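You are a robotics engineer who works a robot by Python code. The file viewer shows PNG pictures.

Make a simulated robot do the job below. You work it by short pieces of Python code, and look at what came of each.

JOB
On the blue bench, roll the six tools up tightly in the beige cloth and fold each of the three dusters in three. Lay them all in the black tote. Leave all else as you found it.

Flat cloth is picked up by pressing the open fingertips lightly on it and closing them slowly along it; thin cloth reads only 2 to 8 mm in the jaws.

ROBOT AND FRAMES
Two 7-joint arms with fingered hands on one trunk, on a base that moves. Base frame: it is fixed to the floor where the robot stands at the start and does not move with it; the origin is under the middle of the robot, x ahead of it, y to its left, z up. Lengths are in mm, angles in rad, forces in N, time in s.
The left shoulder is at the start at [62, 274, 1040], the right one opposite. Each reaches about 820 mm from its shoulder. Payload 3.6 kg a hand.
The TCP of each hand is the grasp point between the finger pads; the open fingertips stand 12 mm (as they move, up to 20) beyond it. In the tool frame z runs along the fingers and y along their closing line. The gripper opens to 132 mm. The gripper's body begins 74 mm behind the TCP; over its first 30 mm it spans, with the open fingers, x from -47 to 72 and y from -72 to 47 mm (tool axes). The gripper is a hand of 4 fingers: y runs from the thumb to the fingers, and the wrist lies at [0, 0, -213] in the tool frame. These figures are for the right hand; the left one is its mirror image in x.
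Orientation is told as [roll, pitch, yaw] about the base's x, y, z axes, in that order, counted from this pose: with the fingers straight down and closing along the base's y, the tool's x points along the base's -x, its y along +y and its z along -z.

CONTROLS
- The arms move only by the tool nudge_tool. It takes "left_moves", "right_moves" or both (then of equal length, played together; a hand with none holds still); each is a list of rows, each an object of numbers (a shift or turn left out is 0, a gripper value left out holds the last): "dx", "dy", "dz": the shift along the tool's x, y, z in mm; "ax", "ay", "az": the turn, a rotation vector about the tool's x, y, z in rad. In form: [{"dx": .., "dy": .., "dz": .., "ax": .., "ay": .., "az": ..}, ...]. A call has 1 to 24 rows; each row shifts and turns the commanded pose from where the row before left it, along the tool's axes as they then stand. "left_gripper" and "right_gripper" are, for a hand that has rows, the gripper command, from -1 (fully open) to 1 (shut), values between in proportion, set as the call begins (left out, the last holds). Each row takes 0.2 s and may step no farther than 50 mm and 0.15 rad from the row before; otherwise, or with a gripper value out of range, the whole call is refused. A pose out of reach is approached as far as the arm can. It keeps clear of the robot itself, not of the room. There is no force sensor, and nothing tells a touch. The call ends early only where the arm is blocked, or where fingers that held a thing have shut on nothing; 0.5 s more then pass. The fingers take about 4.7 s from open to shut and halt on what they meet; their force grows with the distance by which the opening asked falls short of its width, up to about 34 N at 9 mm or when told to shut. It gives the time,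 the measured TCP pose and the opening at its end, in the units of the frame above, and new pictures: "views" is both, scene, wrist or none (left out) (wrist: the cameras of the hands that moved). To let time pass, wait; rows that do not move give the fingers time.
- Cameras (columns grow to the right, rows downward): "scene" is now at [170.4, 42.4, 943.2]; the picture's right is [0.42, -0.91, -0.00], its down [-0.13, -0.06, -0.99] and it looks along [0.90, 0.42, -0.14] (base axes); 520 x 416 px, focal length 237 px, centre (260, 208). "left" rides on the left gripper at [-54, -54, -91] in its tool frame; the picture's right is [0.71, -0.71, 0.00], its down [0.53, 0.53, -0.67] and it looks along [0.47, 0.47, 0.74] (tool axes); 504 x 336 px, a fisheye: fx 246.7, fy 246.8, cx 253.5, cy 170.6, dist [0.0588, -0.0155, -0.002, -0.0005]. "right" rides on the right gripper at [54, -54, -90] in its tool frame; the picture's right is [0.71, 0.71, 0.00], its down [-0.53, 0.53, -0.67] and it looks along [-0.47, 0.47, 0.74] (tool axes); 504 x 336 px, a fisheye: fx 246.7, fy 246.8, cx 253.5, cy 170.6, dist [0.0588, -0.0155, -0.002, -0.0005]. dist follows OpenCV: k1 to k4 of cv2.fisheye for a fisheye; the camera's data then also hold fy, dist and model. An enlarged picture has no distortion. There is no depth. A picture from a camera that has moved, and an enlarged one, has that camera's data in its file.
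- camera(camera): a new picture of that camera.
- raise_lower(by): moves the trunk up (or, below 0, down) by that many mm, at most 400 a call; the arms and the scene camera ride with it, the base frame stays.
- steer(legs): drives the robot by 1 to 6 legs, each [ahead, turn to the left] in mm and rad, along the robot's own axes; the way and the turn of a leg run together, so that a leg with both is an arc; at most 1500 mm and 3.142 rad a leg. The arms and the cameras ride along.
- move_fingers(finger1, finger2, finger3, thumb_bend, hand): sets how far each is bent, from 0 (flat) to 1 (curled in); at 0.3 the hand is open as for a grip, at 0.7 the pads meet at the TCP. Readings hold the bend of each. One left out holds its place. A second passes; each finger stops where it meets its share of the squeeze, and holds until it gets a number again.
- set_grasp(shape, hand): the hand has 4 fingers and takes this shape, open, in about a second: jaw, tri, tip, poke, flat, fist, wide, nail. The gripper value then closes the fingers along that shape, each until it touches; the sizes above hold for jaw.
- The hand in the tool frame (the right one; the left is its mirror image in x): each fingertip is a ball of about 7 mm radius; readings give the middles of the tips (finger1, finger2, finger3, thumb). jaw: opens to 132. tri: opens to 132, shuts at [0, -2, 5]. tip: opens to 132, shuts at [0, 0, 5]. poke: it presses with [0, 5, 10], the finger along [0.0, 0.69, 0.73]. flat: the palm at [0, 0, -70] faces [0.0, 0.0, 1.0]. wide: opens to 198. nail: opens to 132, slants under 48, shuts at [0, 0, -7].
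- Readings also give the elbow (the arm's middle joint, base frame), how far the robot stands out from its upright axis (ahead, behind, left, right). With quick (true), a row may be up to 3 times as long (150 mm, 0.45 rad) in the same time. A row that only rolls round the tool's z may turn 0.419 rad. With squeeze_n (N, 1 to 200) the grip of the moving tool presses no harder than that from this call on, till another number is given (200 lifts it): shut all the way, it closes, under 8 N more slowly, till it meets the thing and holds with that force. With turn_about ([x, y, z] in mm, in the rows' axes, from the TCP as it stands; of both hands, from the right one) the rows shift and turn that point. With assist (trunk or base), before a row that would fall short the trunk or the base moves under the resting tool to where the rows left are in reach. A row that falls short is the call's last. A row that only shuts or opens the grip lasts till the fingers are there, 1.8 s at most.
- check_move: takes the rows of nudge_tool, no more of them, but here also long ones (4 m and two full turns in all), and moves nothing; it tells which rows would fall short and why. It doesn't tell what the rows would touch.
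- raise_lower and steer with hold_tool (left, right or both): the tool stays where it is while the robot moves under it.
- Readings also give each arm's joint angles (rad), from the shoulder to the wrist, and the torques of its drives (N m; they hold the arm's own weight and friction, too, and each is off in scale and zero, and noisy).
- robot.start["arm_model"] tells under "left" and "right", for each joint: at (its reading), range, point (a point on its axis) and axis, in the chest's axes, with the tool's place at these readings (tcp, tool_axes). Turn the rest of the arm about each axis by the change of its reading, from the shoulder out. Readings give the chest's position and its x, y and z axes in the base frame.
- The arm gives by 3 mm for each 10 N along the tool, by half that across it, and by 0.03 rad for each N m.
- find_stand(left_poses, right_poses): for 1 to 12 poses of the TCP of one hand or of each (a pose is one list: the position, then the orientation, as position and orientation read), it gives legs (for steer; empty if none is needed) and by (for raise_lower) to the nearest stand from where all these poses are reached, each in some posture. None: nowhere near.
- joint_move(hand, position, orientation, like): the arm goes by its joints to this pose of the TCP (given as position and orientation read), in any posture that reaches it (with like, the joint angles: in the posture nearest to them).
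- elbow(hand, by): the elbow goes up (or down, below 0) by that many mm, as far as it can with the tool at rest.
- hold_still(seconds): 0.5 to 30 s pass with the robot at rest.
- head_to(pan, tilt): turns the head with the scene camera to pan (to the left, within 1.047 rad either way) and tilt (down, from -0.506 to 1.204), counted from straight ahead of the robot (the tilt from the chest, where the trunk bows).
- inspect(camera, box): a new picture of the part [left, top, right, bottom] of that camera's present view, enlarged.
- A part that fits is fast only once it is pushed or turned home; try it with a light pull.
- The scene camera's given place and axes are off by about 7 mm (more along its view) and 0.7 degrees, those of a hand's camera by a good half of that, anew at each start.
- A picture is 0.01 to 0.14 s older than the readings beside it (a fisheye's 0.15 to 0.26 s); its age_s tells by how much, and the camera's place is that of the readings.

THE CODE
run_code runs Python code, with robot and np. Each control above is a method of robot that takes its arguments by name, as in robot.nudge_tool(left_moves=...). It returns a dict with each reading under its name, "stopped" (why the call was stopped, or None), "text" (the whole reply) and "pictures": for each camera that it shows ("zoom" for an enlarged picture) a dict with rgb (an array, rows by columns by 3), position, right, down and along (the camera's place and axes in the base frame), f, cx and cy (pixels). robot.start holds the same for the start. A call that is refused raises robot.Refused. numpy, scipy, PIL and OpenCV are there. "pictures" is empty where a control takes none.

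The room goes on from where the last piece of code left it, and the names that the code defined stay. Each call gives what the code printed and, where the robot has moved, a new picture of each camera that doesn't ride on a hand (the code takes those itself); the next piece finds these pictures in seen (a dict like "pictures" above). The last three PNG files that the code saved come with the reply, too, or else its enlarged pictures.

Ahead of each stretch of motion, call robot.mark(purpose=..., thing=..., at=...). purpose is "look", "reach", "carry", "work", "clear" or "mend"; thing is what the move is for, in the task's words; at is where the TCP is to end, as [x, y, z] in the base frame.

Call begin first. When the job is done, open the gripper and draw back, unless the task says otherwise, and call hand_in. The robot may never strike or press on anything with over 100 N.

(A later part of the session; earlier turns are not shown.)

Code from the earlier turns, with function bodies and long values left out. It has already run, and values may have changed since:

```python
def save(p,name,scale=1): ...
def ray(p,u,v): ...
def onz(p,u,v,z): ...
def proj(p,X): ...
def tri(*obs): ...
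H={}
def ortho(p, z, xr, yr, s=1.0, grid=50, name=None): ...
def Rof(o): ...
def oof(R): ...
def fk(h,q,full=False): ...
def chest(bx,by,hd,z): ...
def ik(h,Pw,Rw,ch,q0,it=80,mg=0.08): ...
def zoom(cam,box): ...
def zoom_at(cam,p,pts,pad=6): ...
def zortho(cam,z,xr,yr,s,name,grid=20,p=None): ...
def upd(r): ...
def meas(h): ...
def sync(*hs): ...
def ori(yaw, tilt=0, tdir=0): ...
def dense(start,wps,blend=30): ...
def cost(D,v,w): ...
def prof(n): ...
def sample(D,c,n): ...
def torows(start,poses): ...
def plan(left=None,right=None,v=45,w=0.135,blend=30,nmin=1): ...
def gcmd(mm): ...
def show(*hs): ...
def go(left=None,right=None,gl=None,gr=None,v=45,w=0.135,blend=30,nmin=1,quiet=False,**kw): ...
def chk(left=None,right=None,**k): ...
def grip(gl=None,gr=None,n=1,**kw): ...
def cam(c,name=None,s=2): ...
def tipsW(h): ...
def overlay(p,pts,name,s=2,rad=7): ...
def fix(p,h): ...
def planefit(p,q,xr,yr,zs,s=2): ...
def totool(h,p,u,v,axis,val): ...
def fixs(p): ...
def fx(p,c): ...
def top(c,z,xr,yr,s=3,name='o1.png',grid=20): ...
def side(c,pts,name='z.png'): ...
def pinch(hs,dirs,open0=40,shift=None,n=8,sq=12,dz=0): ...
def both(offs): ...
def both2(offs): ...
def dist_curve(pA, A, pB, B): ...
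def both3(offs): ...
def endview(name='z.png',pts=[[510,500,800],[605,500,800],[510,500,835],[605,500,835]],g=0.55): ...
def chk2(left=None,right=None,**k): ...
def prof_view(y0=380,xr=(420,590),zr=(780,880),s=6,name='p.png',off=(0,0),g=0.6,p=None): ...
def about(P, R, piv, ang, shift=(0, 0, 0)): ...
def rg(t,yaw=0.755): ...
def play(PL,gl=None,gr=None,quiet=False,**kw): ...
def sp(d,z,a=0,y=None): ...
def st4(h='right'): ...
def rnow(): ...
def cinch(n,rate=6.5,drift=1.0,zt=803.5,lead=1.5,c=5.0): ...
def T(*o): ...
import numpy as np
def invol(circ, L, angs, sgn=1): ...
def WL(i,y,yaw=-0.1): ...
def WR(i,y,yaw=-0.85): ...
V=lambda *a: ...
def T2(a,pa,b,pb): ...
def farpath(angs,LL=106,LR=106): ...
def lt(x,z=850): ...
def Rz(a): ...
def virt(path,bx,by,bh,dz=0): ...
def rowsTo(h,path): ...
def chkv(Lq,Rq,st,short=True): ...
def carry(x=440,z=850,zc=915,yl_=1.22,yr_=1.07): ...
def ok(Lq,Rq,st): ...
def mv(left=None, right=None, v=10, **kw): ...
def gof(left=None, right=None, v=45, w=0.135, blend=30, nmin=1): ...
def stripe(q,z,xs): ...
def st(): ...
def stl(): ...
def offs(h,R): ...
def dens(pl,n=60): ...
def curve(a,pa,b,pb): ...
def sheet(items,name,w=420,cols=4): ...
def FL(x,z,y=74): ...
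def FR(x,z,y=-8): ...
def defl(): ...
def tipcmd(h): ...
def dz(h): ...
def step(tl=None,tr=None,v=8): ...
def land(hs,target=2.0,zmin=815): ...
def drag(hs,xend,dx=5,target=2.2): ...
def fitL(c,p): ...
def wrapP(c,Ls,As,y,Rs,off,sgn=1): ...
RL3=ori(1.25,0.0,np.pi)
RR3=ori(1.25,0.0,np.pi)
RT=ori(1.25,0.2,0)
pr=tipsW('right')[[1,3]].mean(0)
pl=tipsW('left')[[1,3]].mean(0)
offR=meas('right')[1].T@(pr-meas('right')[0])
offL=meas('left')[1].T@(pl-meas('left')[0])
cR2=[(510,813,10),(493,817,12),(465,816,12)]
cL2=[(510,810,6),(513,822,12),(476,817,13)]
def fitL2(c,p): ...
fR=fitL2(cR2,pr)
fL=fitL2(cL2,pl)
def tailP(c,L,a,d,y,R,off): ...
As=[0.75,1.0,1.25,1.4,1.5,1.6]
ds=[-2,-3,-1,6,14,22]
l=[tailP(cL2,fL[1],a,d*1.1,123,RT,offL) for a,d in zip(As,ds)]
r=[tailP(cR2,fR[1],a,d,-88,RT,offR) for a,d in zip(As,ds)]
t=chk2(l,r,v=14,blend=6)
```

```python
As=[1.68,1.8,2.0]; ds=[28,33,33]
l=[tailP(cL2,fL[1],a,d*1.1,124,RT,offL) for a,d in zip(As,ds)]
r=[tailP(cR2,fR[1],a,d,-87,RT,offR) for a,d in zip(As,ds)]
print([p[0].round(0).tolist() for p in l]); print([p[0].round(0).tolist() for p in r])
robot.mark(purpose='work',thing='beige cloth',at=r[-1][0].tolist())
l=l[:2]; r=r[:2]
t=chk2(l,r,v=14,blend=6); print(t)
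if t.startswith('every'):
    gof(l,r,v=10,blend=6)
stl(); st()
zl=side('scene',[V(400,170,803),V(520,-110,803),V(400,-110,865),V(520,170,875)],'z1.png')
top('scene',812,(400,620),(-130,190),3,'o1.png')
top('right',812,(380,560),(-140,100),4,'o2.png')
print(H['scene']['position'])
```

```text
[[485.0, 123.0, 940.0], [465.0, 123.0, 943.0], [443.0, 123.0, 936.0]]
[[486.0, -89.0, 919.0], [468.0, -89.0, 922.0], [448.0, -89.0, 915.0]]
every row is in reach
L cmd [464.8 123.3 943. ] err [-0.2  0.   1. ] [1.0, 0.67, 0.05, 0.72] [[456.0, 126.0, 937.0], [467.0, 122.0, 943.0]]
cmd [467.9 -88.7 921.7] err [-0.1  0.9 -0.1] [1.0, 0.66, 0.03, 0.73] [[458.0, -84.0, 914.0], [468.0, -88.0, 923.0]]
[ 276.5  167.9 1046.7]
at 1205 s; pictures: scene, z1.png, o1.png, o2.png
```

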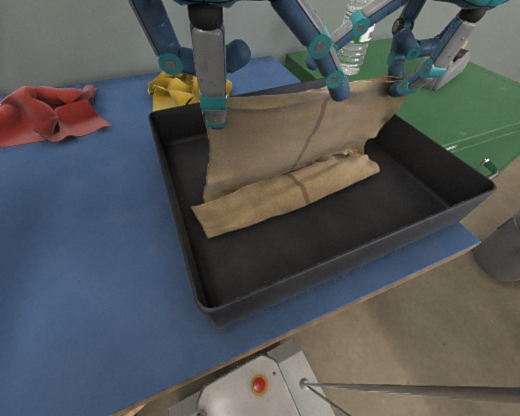

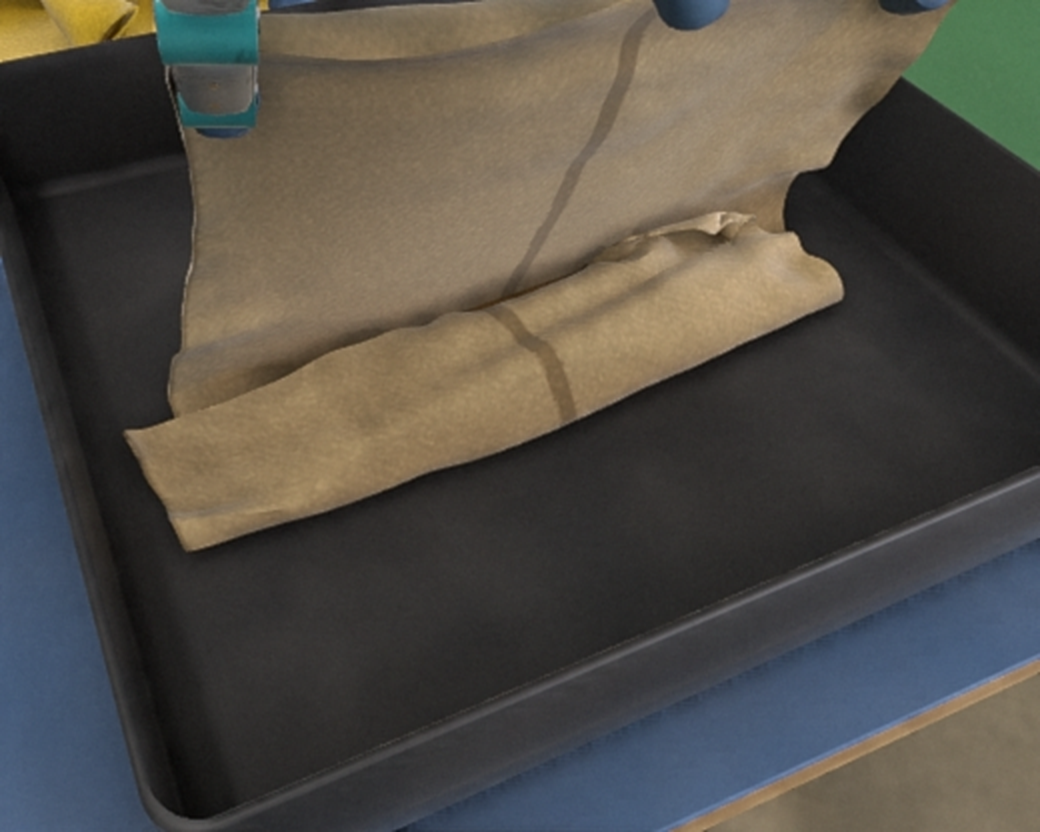

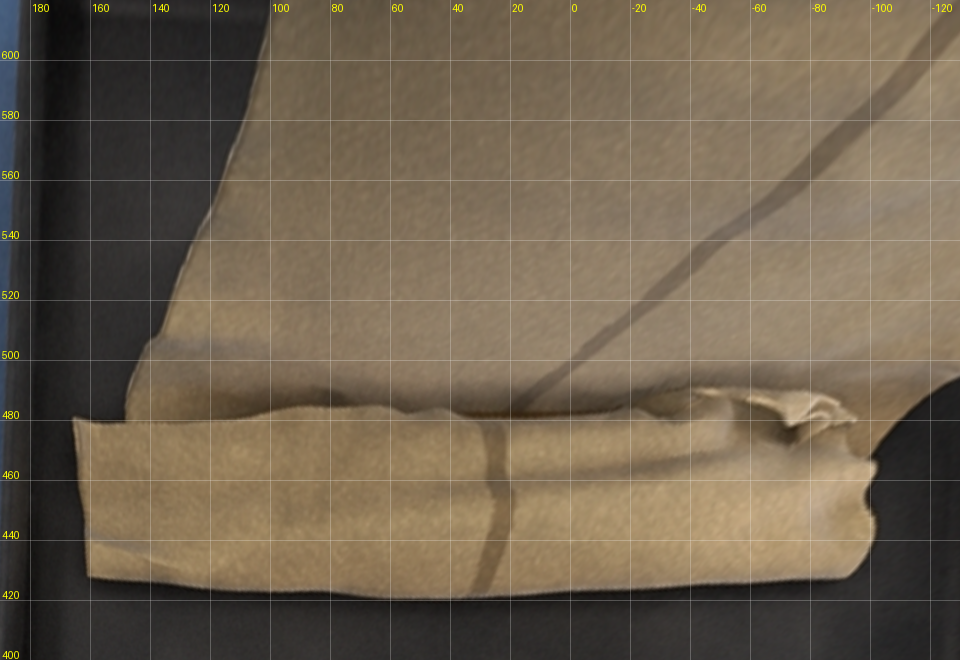

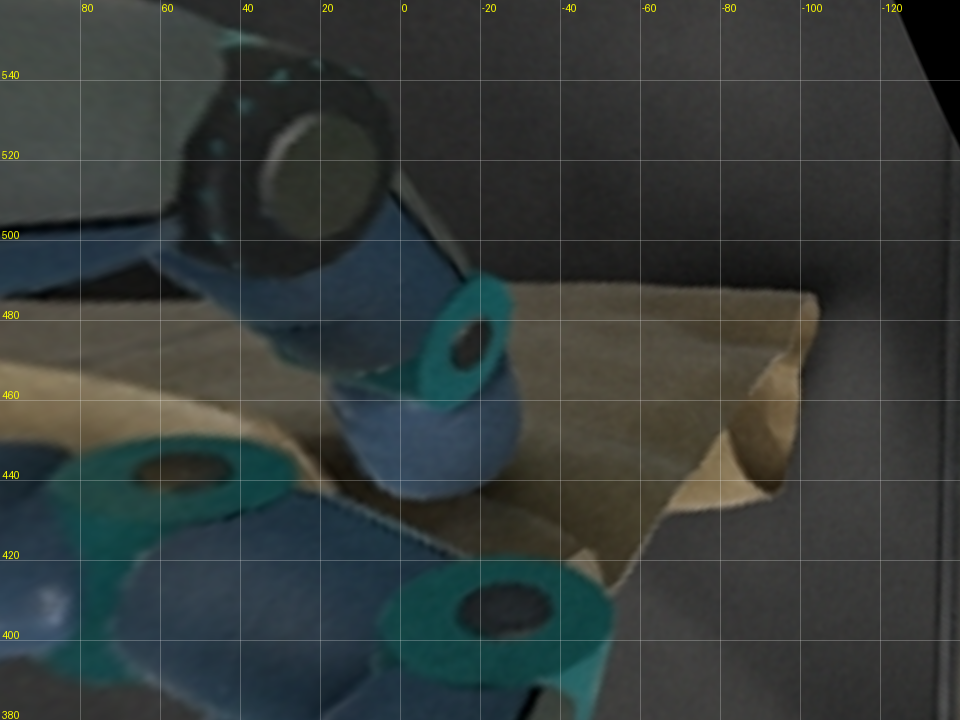

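```python
pr=tipsW('right')[[1,3]].mean(0); pl=tipsW('left')[[1,3]].mean(0)
cR3=[(477,813,10),(462,818,12),(444,816,12)]
cL3=[(476,810,6),(476,821,12),(441,817,13)]
fR=fitL2(cR3,pr); fL=fitL2(cL3,pl); print(fR,fL)
As=[2.0,2.25,2.5,2.75,2.95,3.1]; sl=[-3,-4,-4,-4,-3,-2]; tl=[0.12,0.0,-0.1,-0.2,-0.25,-0.27]
l=[tailP(cL3,fL[1]+s,a,0,125,ori(1.25,t_,0),offL) for a,s,t_ in zip(As,sl,tl)]
r=[tailP(cR3,fR[1]+s,a,0,-86,ori(1.25,t_,0),offR) for a,s,t_ in zip(As,sl,tl)]
print([p[0].round(0).tolist() for p in l]); print([p[0].round(0).tolist() for p in r])
robot.mark(purpose='work',thing='beige cloth',at=r[-1][0].tolist())
t=chk2(l,r,v=14,blend=6); print(t)
if t.startswith('every'):
    gof(l,r,v=14,blend=6)
stl(); st()
zl=side('scene',[V(350,170,803),V(520,-110,803),V(350,-110,845),V(520,170,845)],'z1.png')
top('left',815,(340,540),(-110,190),3,'o1.png')
top('right',815,(340,540),(-140,160),3,'o2.png')
```

```text
(np.float64(0.12290556261783339), np.float64(124.0), np.float64(1.8000000000000014)) (np.float64(0.26612373143148715), np.float64(144.0), np.float64(1.7900000000000014))
[[443.0, 124.0, 933.0], [420.0, 124.0, 917.0], [402.0, 124.0, 897.0], [389.0, 124.0, 874.0], [382.0, 124.0, 855.0], [380.0, 124.0, 839.0]]
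[[450.0, -88.0, 912.0], [429.0, -88.0, 897.0], [413.0, -88.0, 879.0], [402.0, -88.0, 859.0], [396.0, -88.0, 845.0], [394.0, -88.0, 834.0]]
every row is in reach
L cmd [379.6 124.3 839.5] err [ 0.3 -0.2  0.6] [1.0, 0.67, 0.05, 0.72] [[369.0, 127.0, 837.0], [382.0, 123.0, 838.0]]
cmd [394.2 -87.7 833.6] err [-0.4  1.3 -0.6] [1.0, 0.66, 0.03, 0.72] [[382.0, -84.0, 830.0], [394.0, -86.0, 834.0]]
at 1208 s; pictures: scene, z1.png, o1.png, o2.png
```

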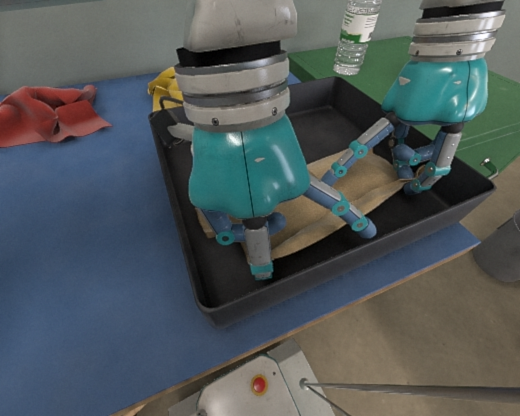

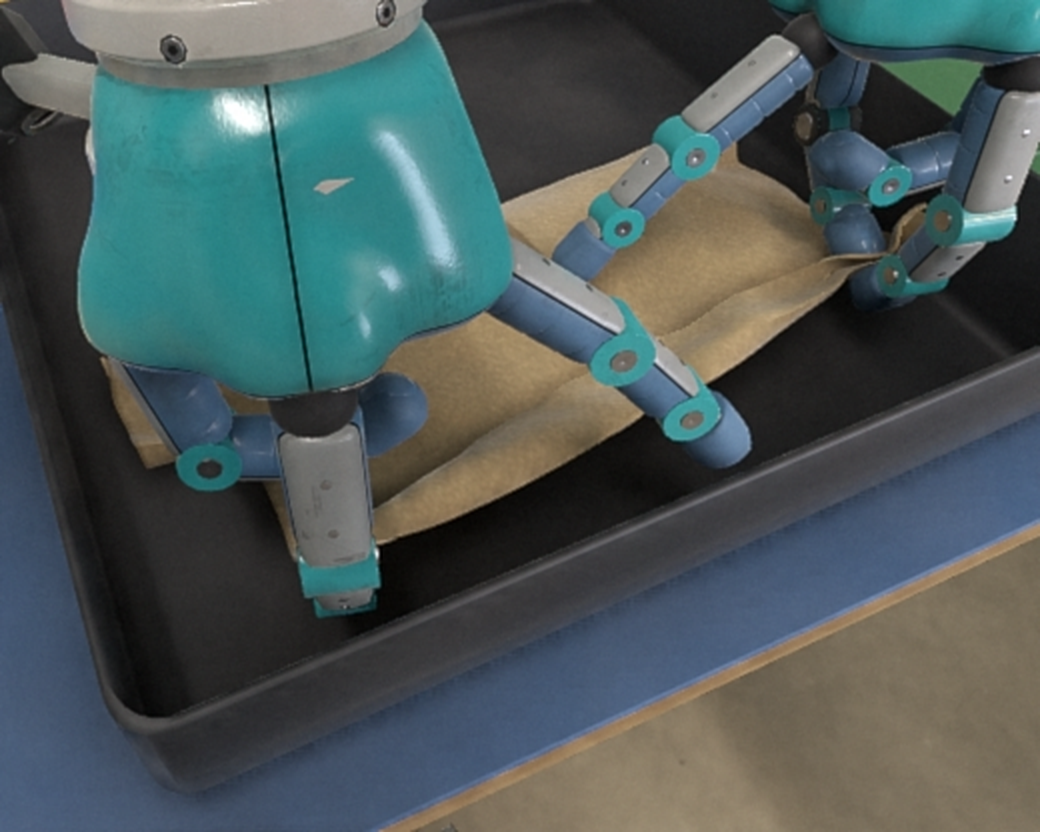

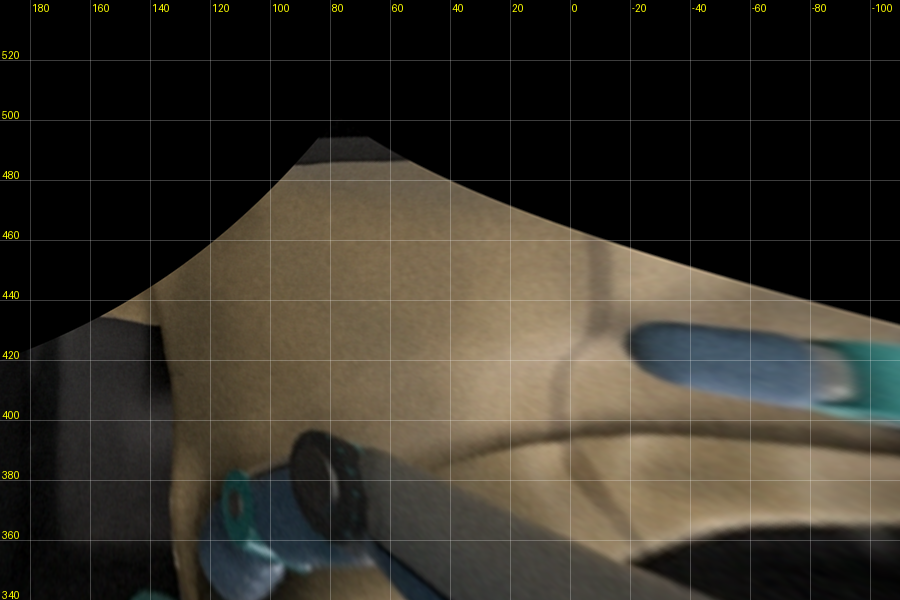

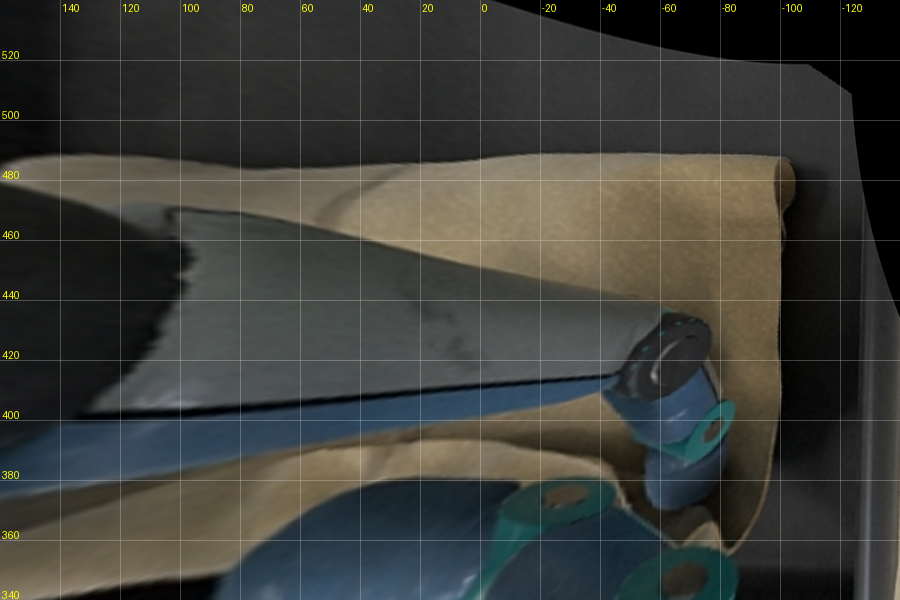

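```python
robot.mark(purpose='clear',thing='beige cloth',at=[458,-43,870])
RbL=ori(1.25,0.27,np.pi)
gof([(V(382,124,830),RbL)],[(V(396,-87,826),RbL)],v=10)
upd(robot.move_fingers(thumb_bend=0.6,hand='left')); upd(robot.move_fingers(thumb_bend=0.6,hand='right'))
l=[(V(378,124,850),RbL),(V(385,122,880),ori(1.2,0.22,np.pi))]
r=[(V(390,-87,846),RbL),(V(393,-85,878),ori(1.2,0.22,np.pi))]
t=chk2(l,r,v=18,blend=6); print(t)
if t.startswith('every'):
    gof(l,r,v=18,blend=6)
stl(); st()
zl=side('scene',[V(350,170,803),V(520,-110,803),V(350,-110,845),V(520,170,845)],'z1.png')
c=cam('left','b.png'); c=cam('right','c.png')
```

```text
every row is in reach
L cmd [385. 122. 880.] err [0.6 0.6 1. ] [1.0, 0.73, 0.05, 0.61] [[382.0, 123.0, 880.0], [402.0, 116.0, 877.0]]
cmd [393. -85. 878.] err [0.1 1.2 0. ] [1.0, 0.73, 0.02, 0.61] [[390.0, -82.0, 877.0], [409.0, -90.0, 873.0]]
at 1214 s; pictures: scene, z1.png, b.png, c.png
```

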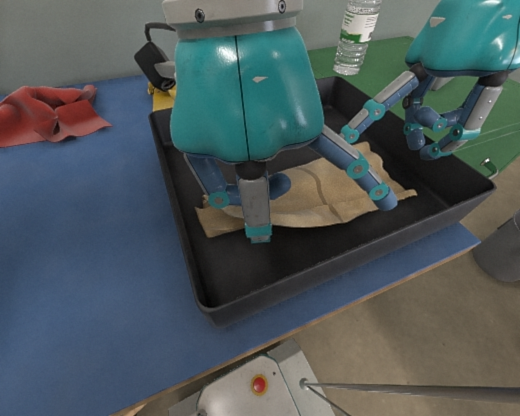

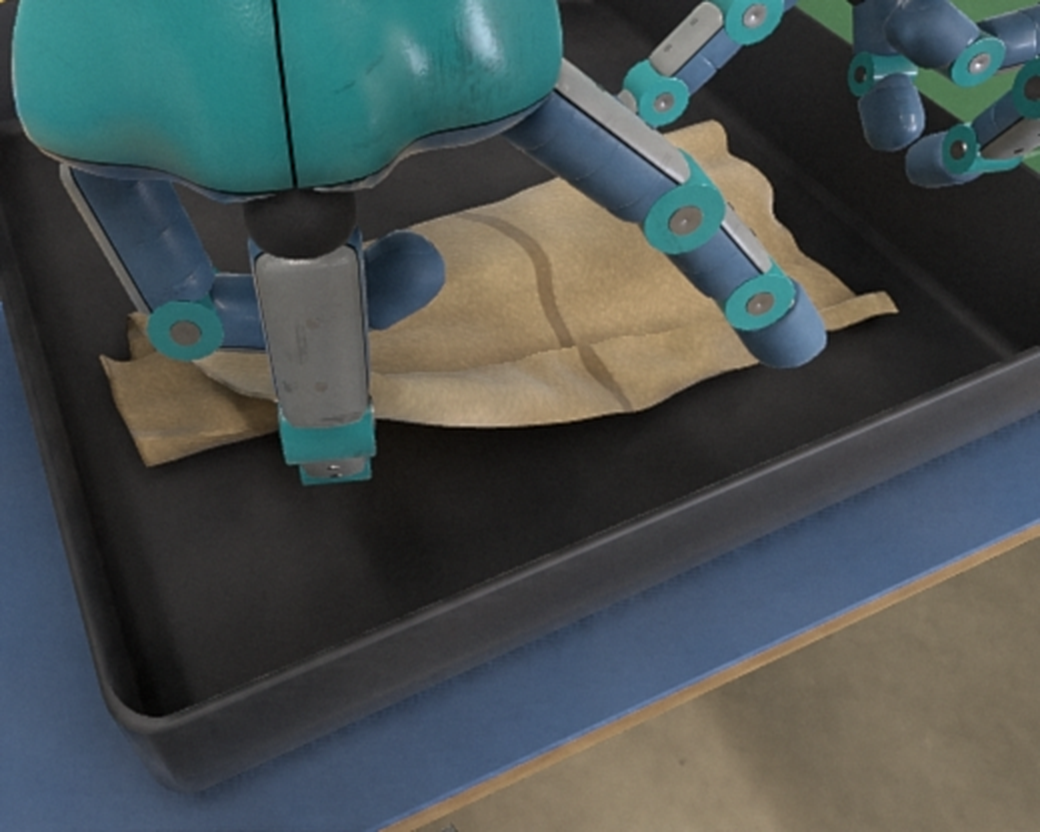

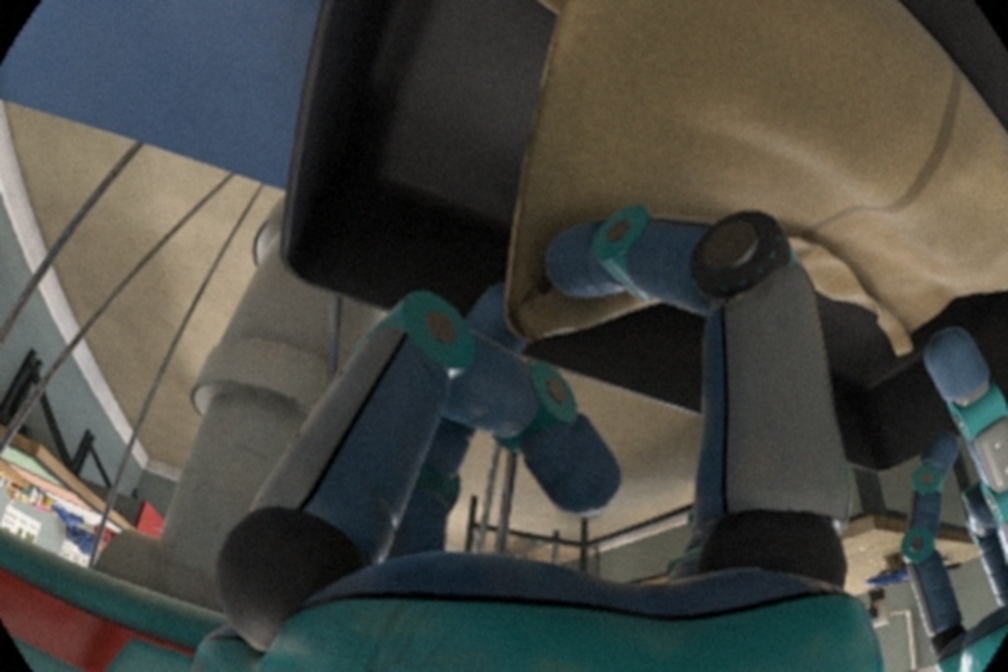

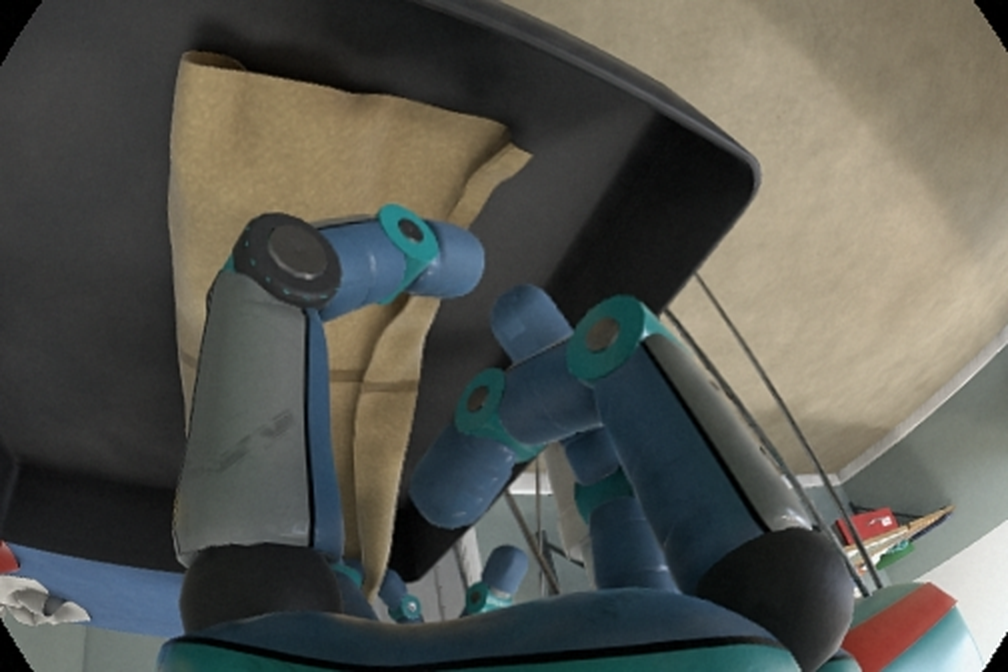

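```python
upd(robot.move_fingers(finger2=0.52,hand='left'))
upd(robot.hold_still(seconds=0.5))
stl()
zl=side('scene',[V(350,170,803),V(520,-110,803),V(350,-110,845),V(520,170,845)],'z1.png')
c=cam('left','b.png')
```

```text
L cmd [385. 122. 880.] err [0.2 0.7 0.9] [1.0, 0.61, 0.05, 0.61] [[363.0, 131.0, 881.0], [401.0, 116.0, 877.0]]
at 1216 s; pictures: scene, z1.png, b.png
```

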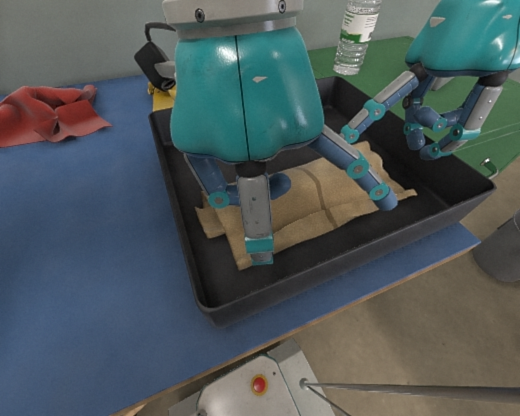

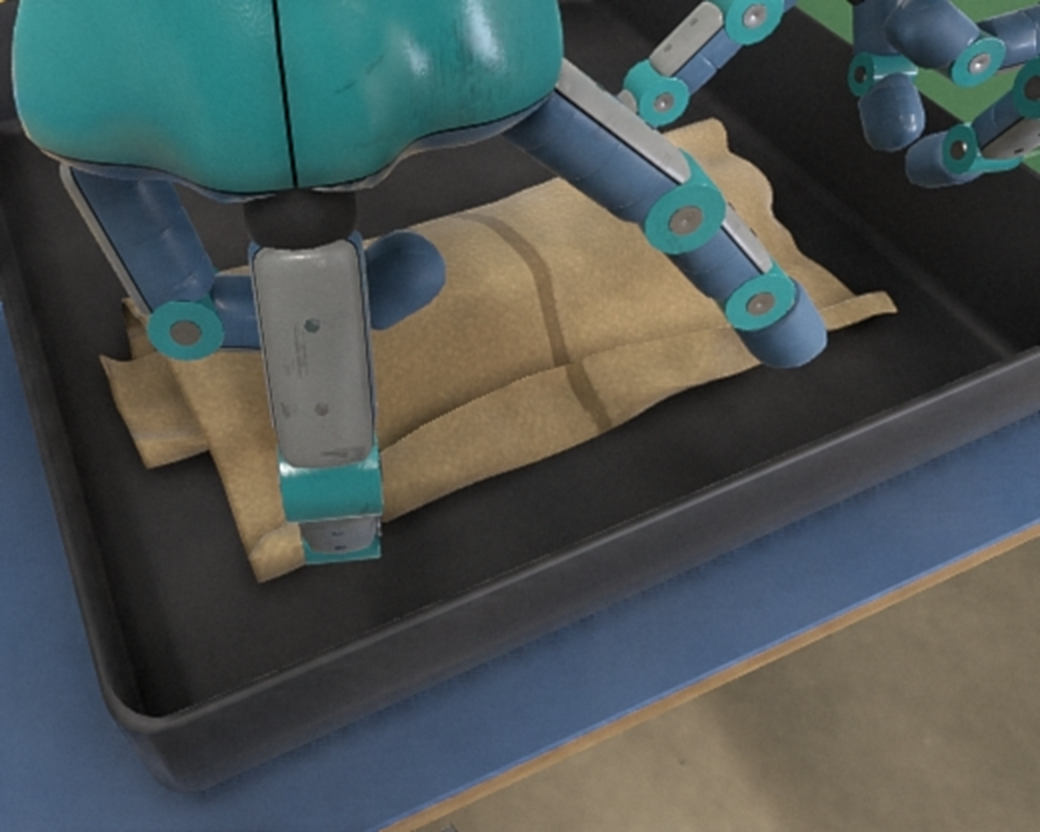

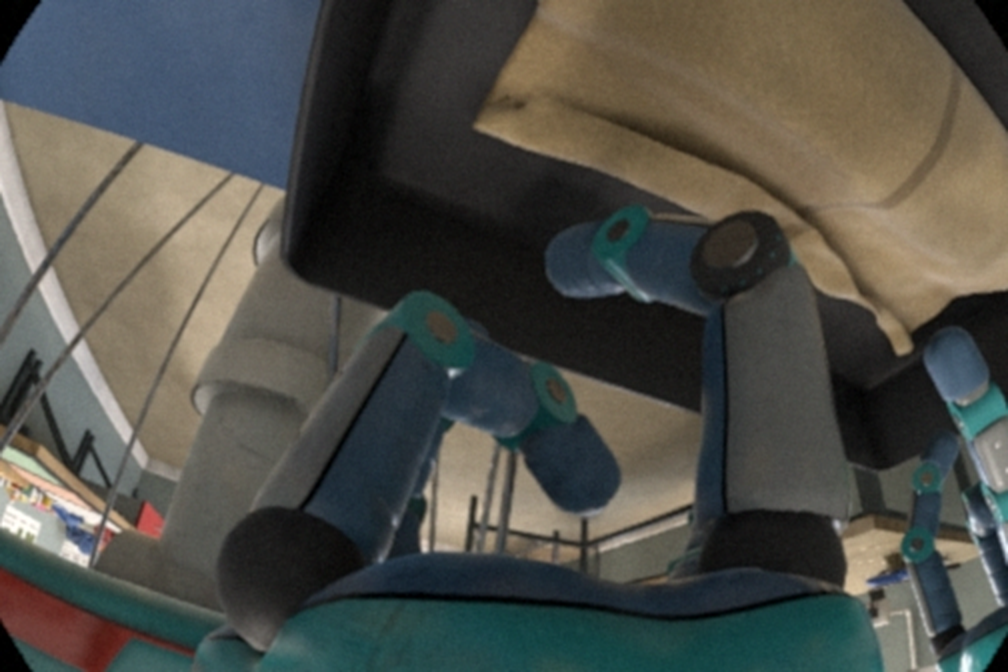

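```python
robot.mark(purpose='reach',thing='roll of tools',at=[460,-42,868])
RJ=ori(0.785)
l=[(V(425,118,886),ori(1.0,0.1,np.pi)),(V(460,84,872),RJ)]
r=[(V(428,-80,884),ori(1.0,0.1,np.pi)),(V(460,-44,870),RJ)]
t=chk2(l,r,v=12,blend=20); print(t)
if t.startswith('every'):
    go(l,r,gl=96,gr=96,v=10,blend=20)
print(tipsW('left').round(0), tipsW('right').round(0))
top('scene',812,(360,560),(-130,190),3,'o1.png')
top('left',815,(360,540),(-110,190),3,'o2.png')
top('right',815,(360,540),(-140,160),3,'o3.png')
```

```text
every row is in reach
left [460.3  83.7 872.2] err [ 0.3 -0.3  0.2] ori [0.003, 0.002, 0.789] w 92.2 q [ 1.35 -0.04 -1.31  1.35 -1.89  1.54  0.84]
right [460.2 -42.3 869.7] err [ 0.2  1.7 -0.3] ori [0.002, -0.003, 0.785] w 94.0 q [ 0.86  1.08 -1.09  2.25  1.21 -1.52 -1.05]
[[498. 122. 867.]
 [423. 121. 867.]
 [422.  45. 867.]
 [499.  45. 867.]] [[422. -80. 865.]
 [421.  -3. 865.]
 [498.  -4. 865.]
 [499. -81. 864.]]
at 1218 s; pictures: scene, o1.png, o2.png, o3.png
```

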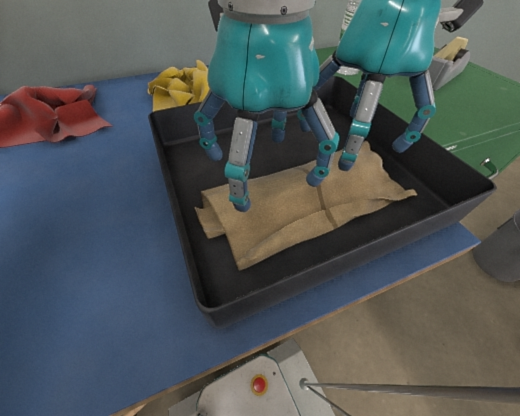

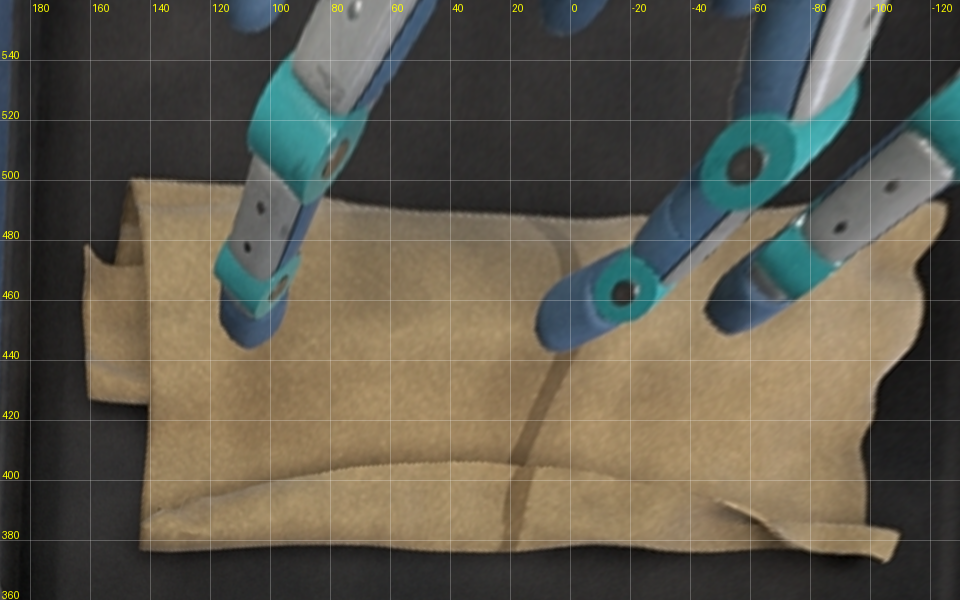

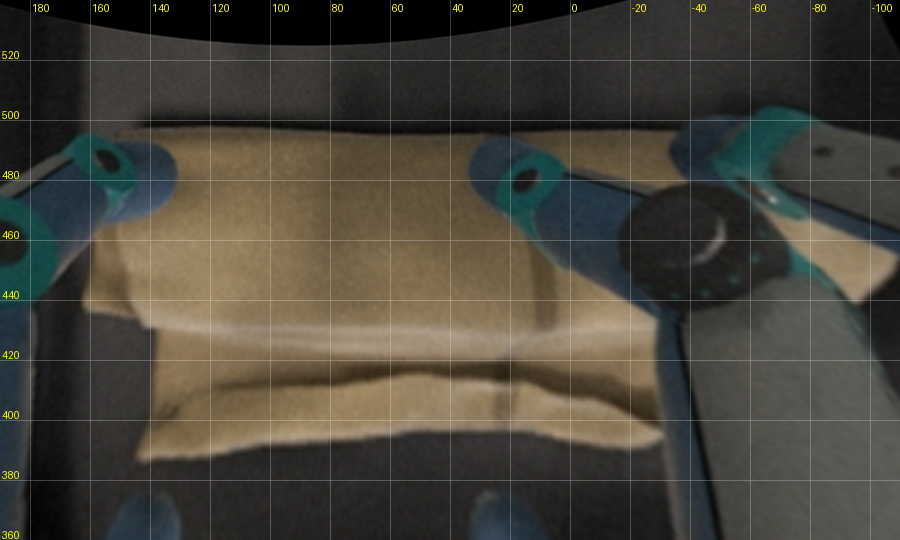

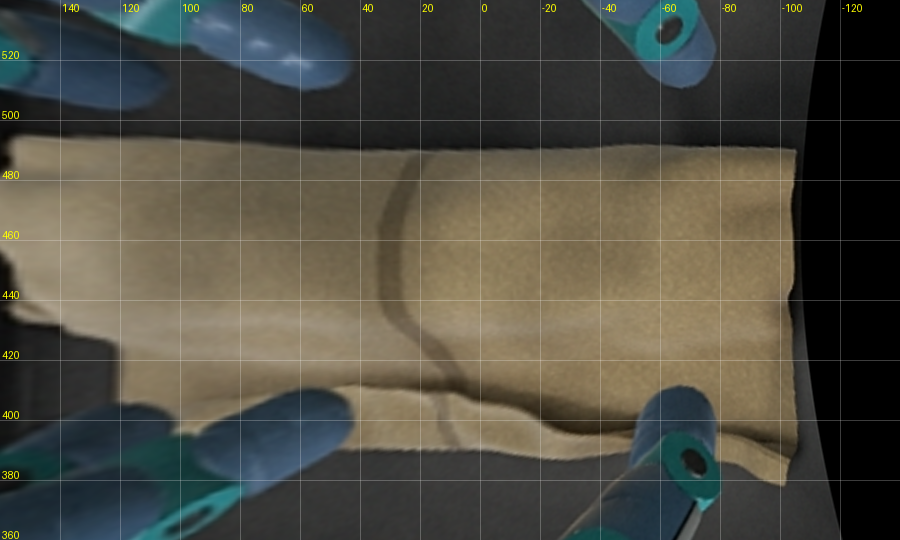

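```python
robot.mark(purpose='reach',thing='roll of tools',at=[460,-42,819])
l=[(V(463,80,848),RJ),(V(463,80,821),RJ)]
r=[(V(460,-42,846),RJ),(V(460,-42,819),RJ)]
t=chk2(l,r,v=12,blend=5); print(t)
if t.startswith('every'):
    go(l,r,gl=102,gr=101,v=10,blend=5)
print(tipsW('left').round(0), tipsW('right').round(0))
zl=side('scene',[V(370,170,803),V(520,-110,803),V(370,-110,845),V(520,170,845)],'z1.png')
c=cam('left','b.png'); c=cam('right','c.png')
```

```text
every row is in reach
left [463.   79.8 821.5] err [ 0.  -0.2  0.5] ori [0.005, 0.0, 0.782] w 99.2 q [ 1.29 -0.09 -1.39  1.23 -1.94  1.45  0.78]
right [459.5 -40.8 818.5] err [-0.5  1.2 -0.5] ori [0.0, -0.003, 0.785] w 99.0 q [ 0.78  1.02 -1.16  2.16  1.08 -1.45 -1.08]
[[504. 120. 816.]
 [422. 121. 817.]
 [422.  40. 816.]
 [503.  41. 817.]] [[420. -81. 814.]
 [420.  -1. 813.]
 [500.  -1. 814.]
 [500. -82. 812.]]
at 1224 s; pictures: scene, z1.png, b.png, c.png
```

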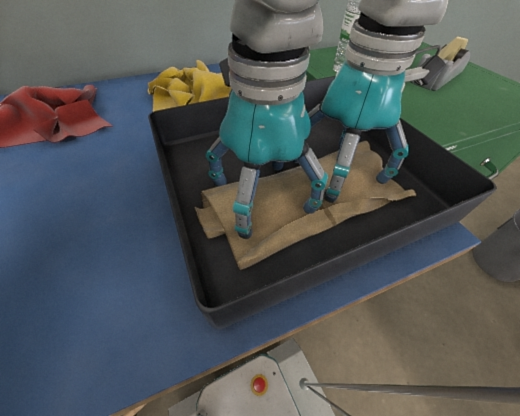

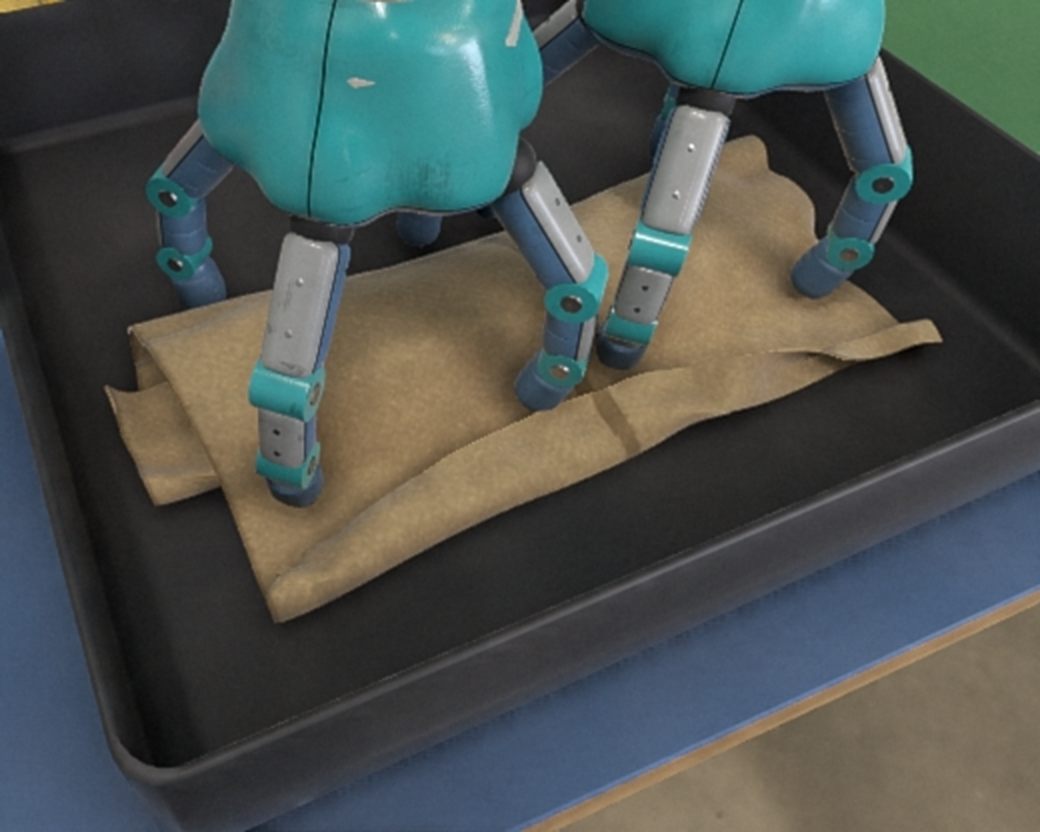

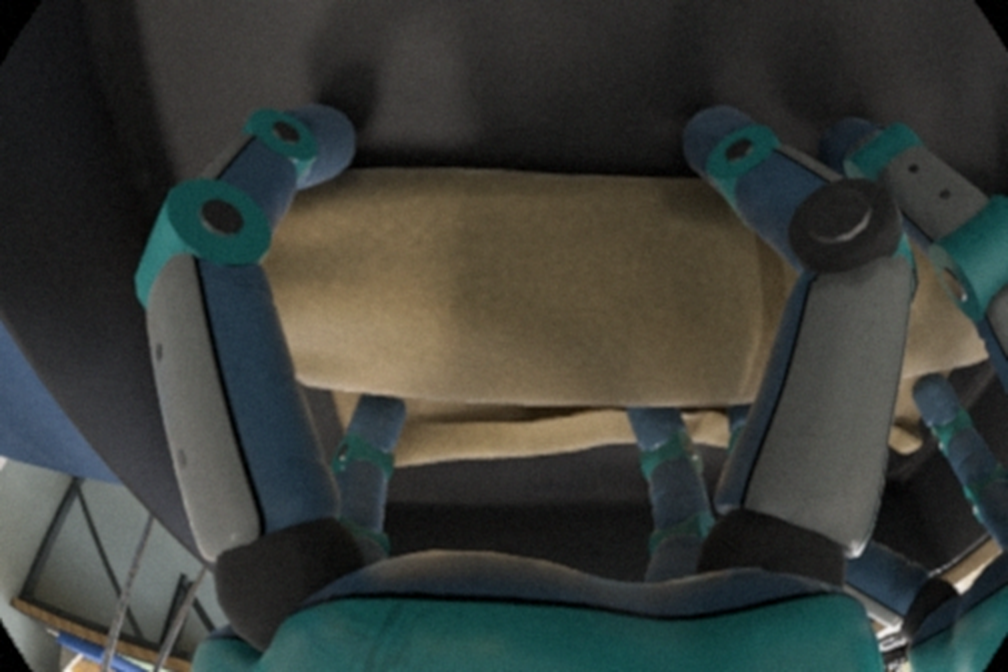

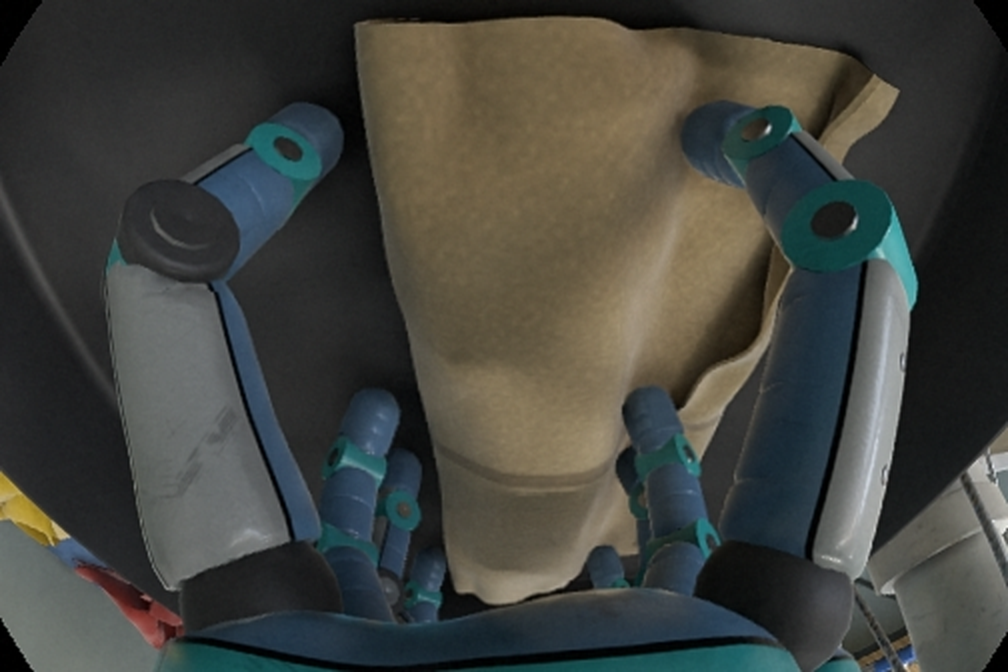

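```python
robot.mark(purpose='work',thing='roll of tools',at=[460,-42,818])
go([(V(462,80,820),RJ)],[(V(459,-42,818.5),RJ)],gl=50,gr=50,nmin=10,squeeze_n=12)
print(tipsW('left').round(0), tipsW('right').round(0))
zl=side('scene',[V(370,170,803),V(520,-110,803),V(370,-110,845),V(520,170,845)],'z1.png')
c=cam('left','b.png'); c=cam('right','c.png')
```

```text
left [461.3  78.8 826.6] err [-0.7 -1.2  6.6] ori [-0.002, 0.002, 0.78] w 51.6 q [ 1.29 -0.09 -1.38  1.25 -1.94  1.46  0.79]
right [459.5 -39.3 820.8] err [0.5 2.7 2.3] ori [0.003, -0.009, 0.78] w 47.4 q [ 0.78  1.02 -1.15  2.17  1.09 -1.45 -1.08]
[[480.  97. 821.]
 [443.  98. 823.]
 [440.  58. 822.]
 [486.  53. 821.]] [[441. -57. 816.]
 [437. -17. 816.]
 [482. -18. 816.]
 [480. -60. 817.]]
at 1228 s; pictures: scene, z1.png, b.png, c.png
```

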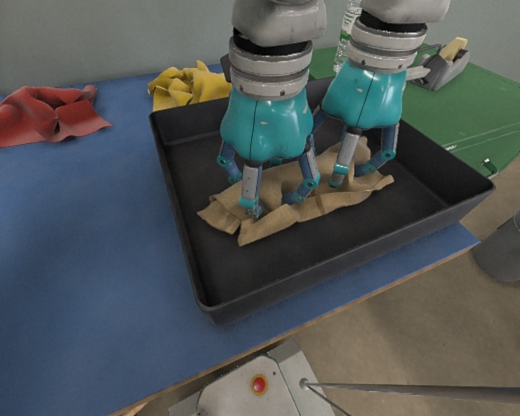

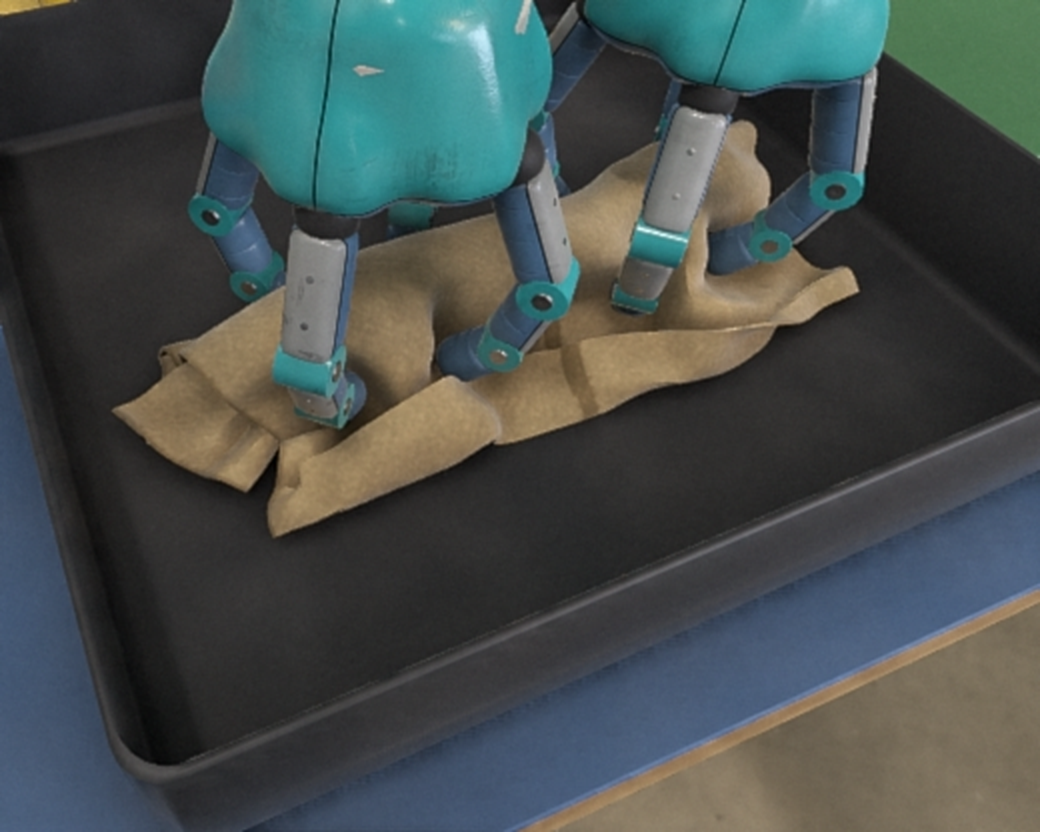

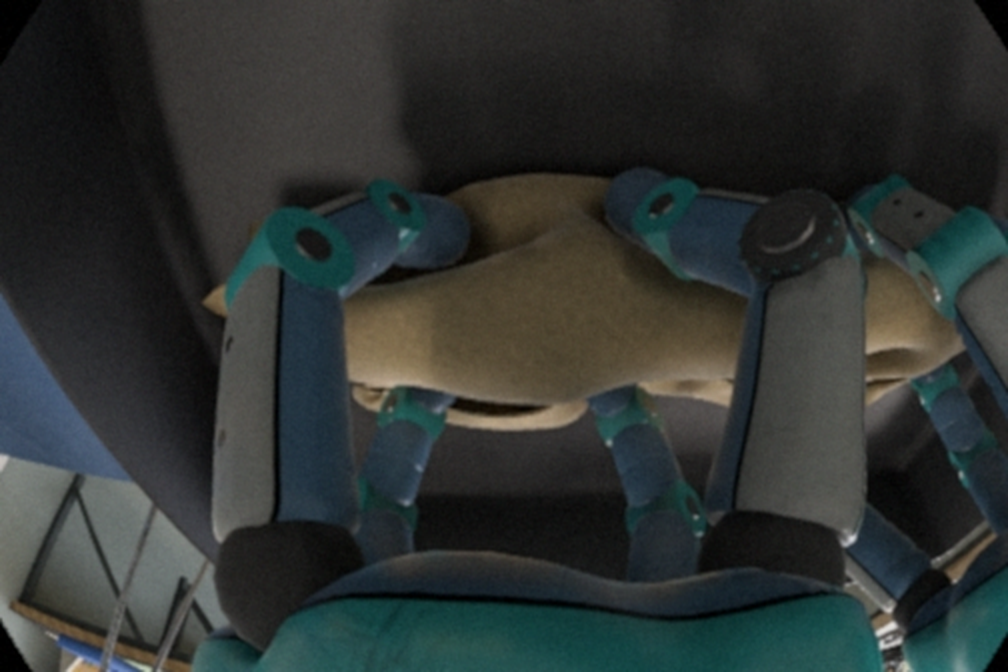

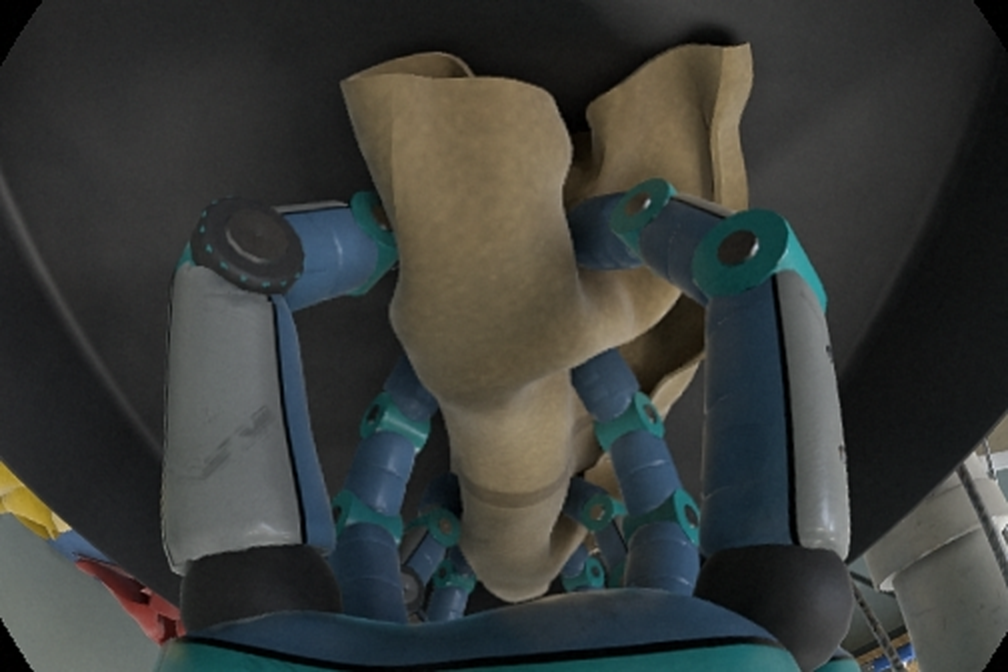

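```python
robot.mark(purpose='carry',thing='roll of tools',at=[470,-42,842])
go([(V(461,80,826),RJ)],[(V(459,-42,820),RJ)],gl=34,gr=34,nmin=4,squeeze_n=14)
print(tipsW('left').round(0), tipsW('right').round(0))
go([(V(466,80,848),RJ)],[(V(464,-42,842),RJ)],v=8)
print(tipsW('left').round(0), tipsW('right').round(0))
zl=side('scene',[V(370,170,803),V(520,-110,803),V(370,-110,865),V(520,170,865)],'z1.png')
c=cam('left','b.png'); c=cam('right','c.png')
```

```text
left [457.5  78.4 830.2] err [-3.5 -1.6  4.2] ori [0.005, 0.01, 0.772] w 39.8 q [ 1.3  -0.09 -1.38  1.26 -1.92  1.46  0.79]
right [461.3 -39.2 823. ] err [2.3 2.8 3. ] ori [-0.002, -0.012, 0.779] w 36.8 q [ 0.79  1.03 -1.15  2.17  1.08 -1.45 -1.07]
[[476.  96. 825.]
 [442.  95. 826.]
 [440.  61. 827.]
 [472.  63. 828.]] [[450. -51. 819.]
 [446. -23. 819.]
 [477. -23. 819.]
 [478. -56. 819.]]
left [466.1  80.1 848.9] err [0.1 0.1 0.9] ori [0.005, 0.0, 0.782] w 31.2 q [ 1.33 -0.07 -1.35  1.28 -1.9   1.5   0.8 ]
right [464.8 -40.6 841.8] err [ 0.8  1.4 -0.2] ori [0.002, -0.002, 0.778] w 32.8 q [ 0.82  1.04 -1.13  2.19  1.14 -1.48 -1.07]
[[477.  91. 844.]
 [453.  92. 844.]
 [452.  65. 843.]
 [484.  63. 844.]] [[452. -54. 837.]
 [449. -25. 838.]
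 [480. -26. 837.]
 [482. -57. 837.]]
at 1232 s; pictures: scene, z1.png, b.png, c.png
```

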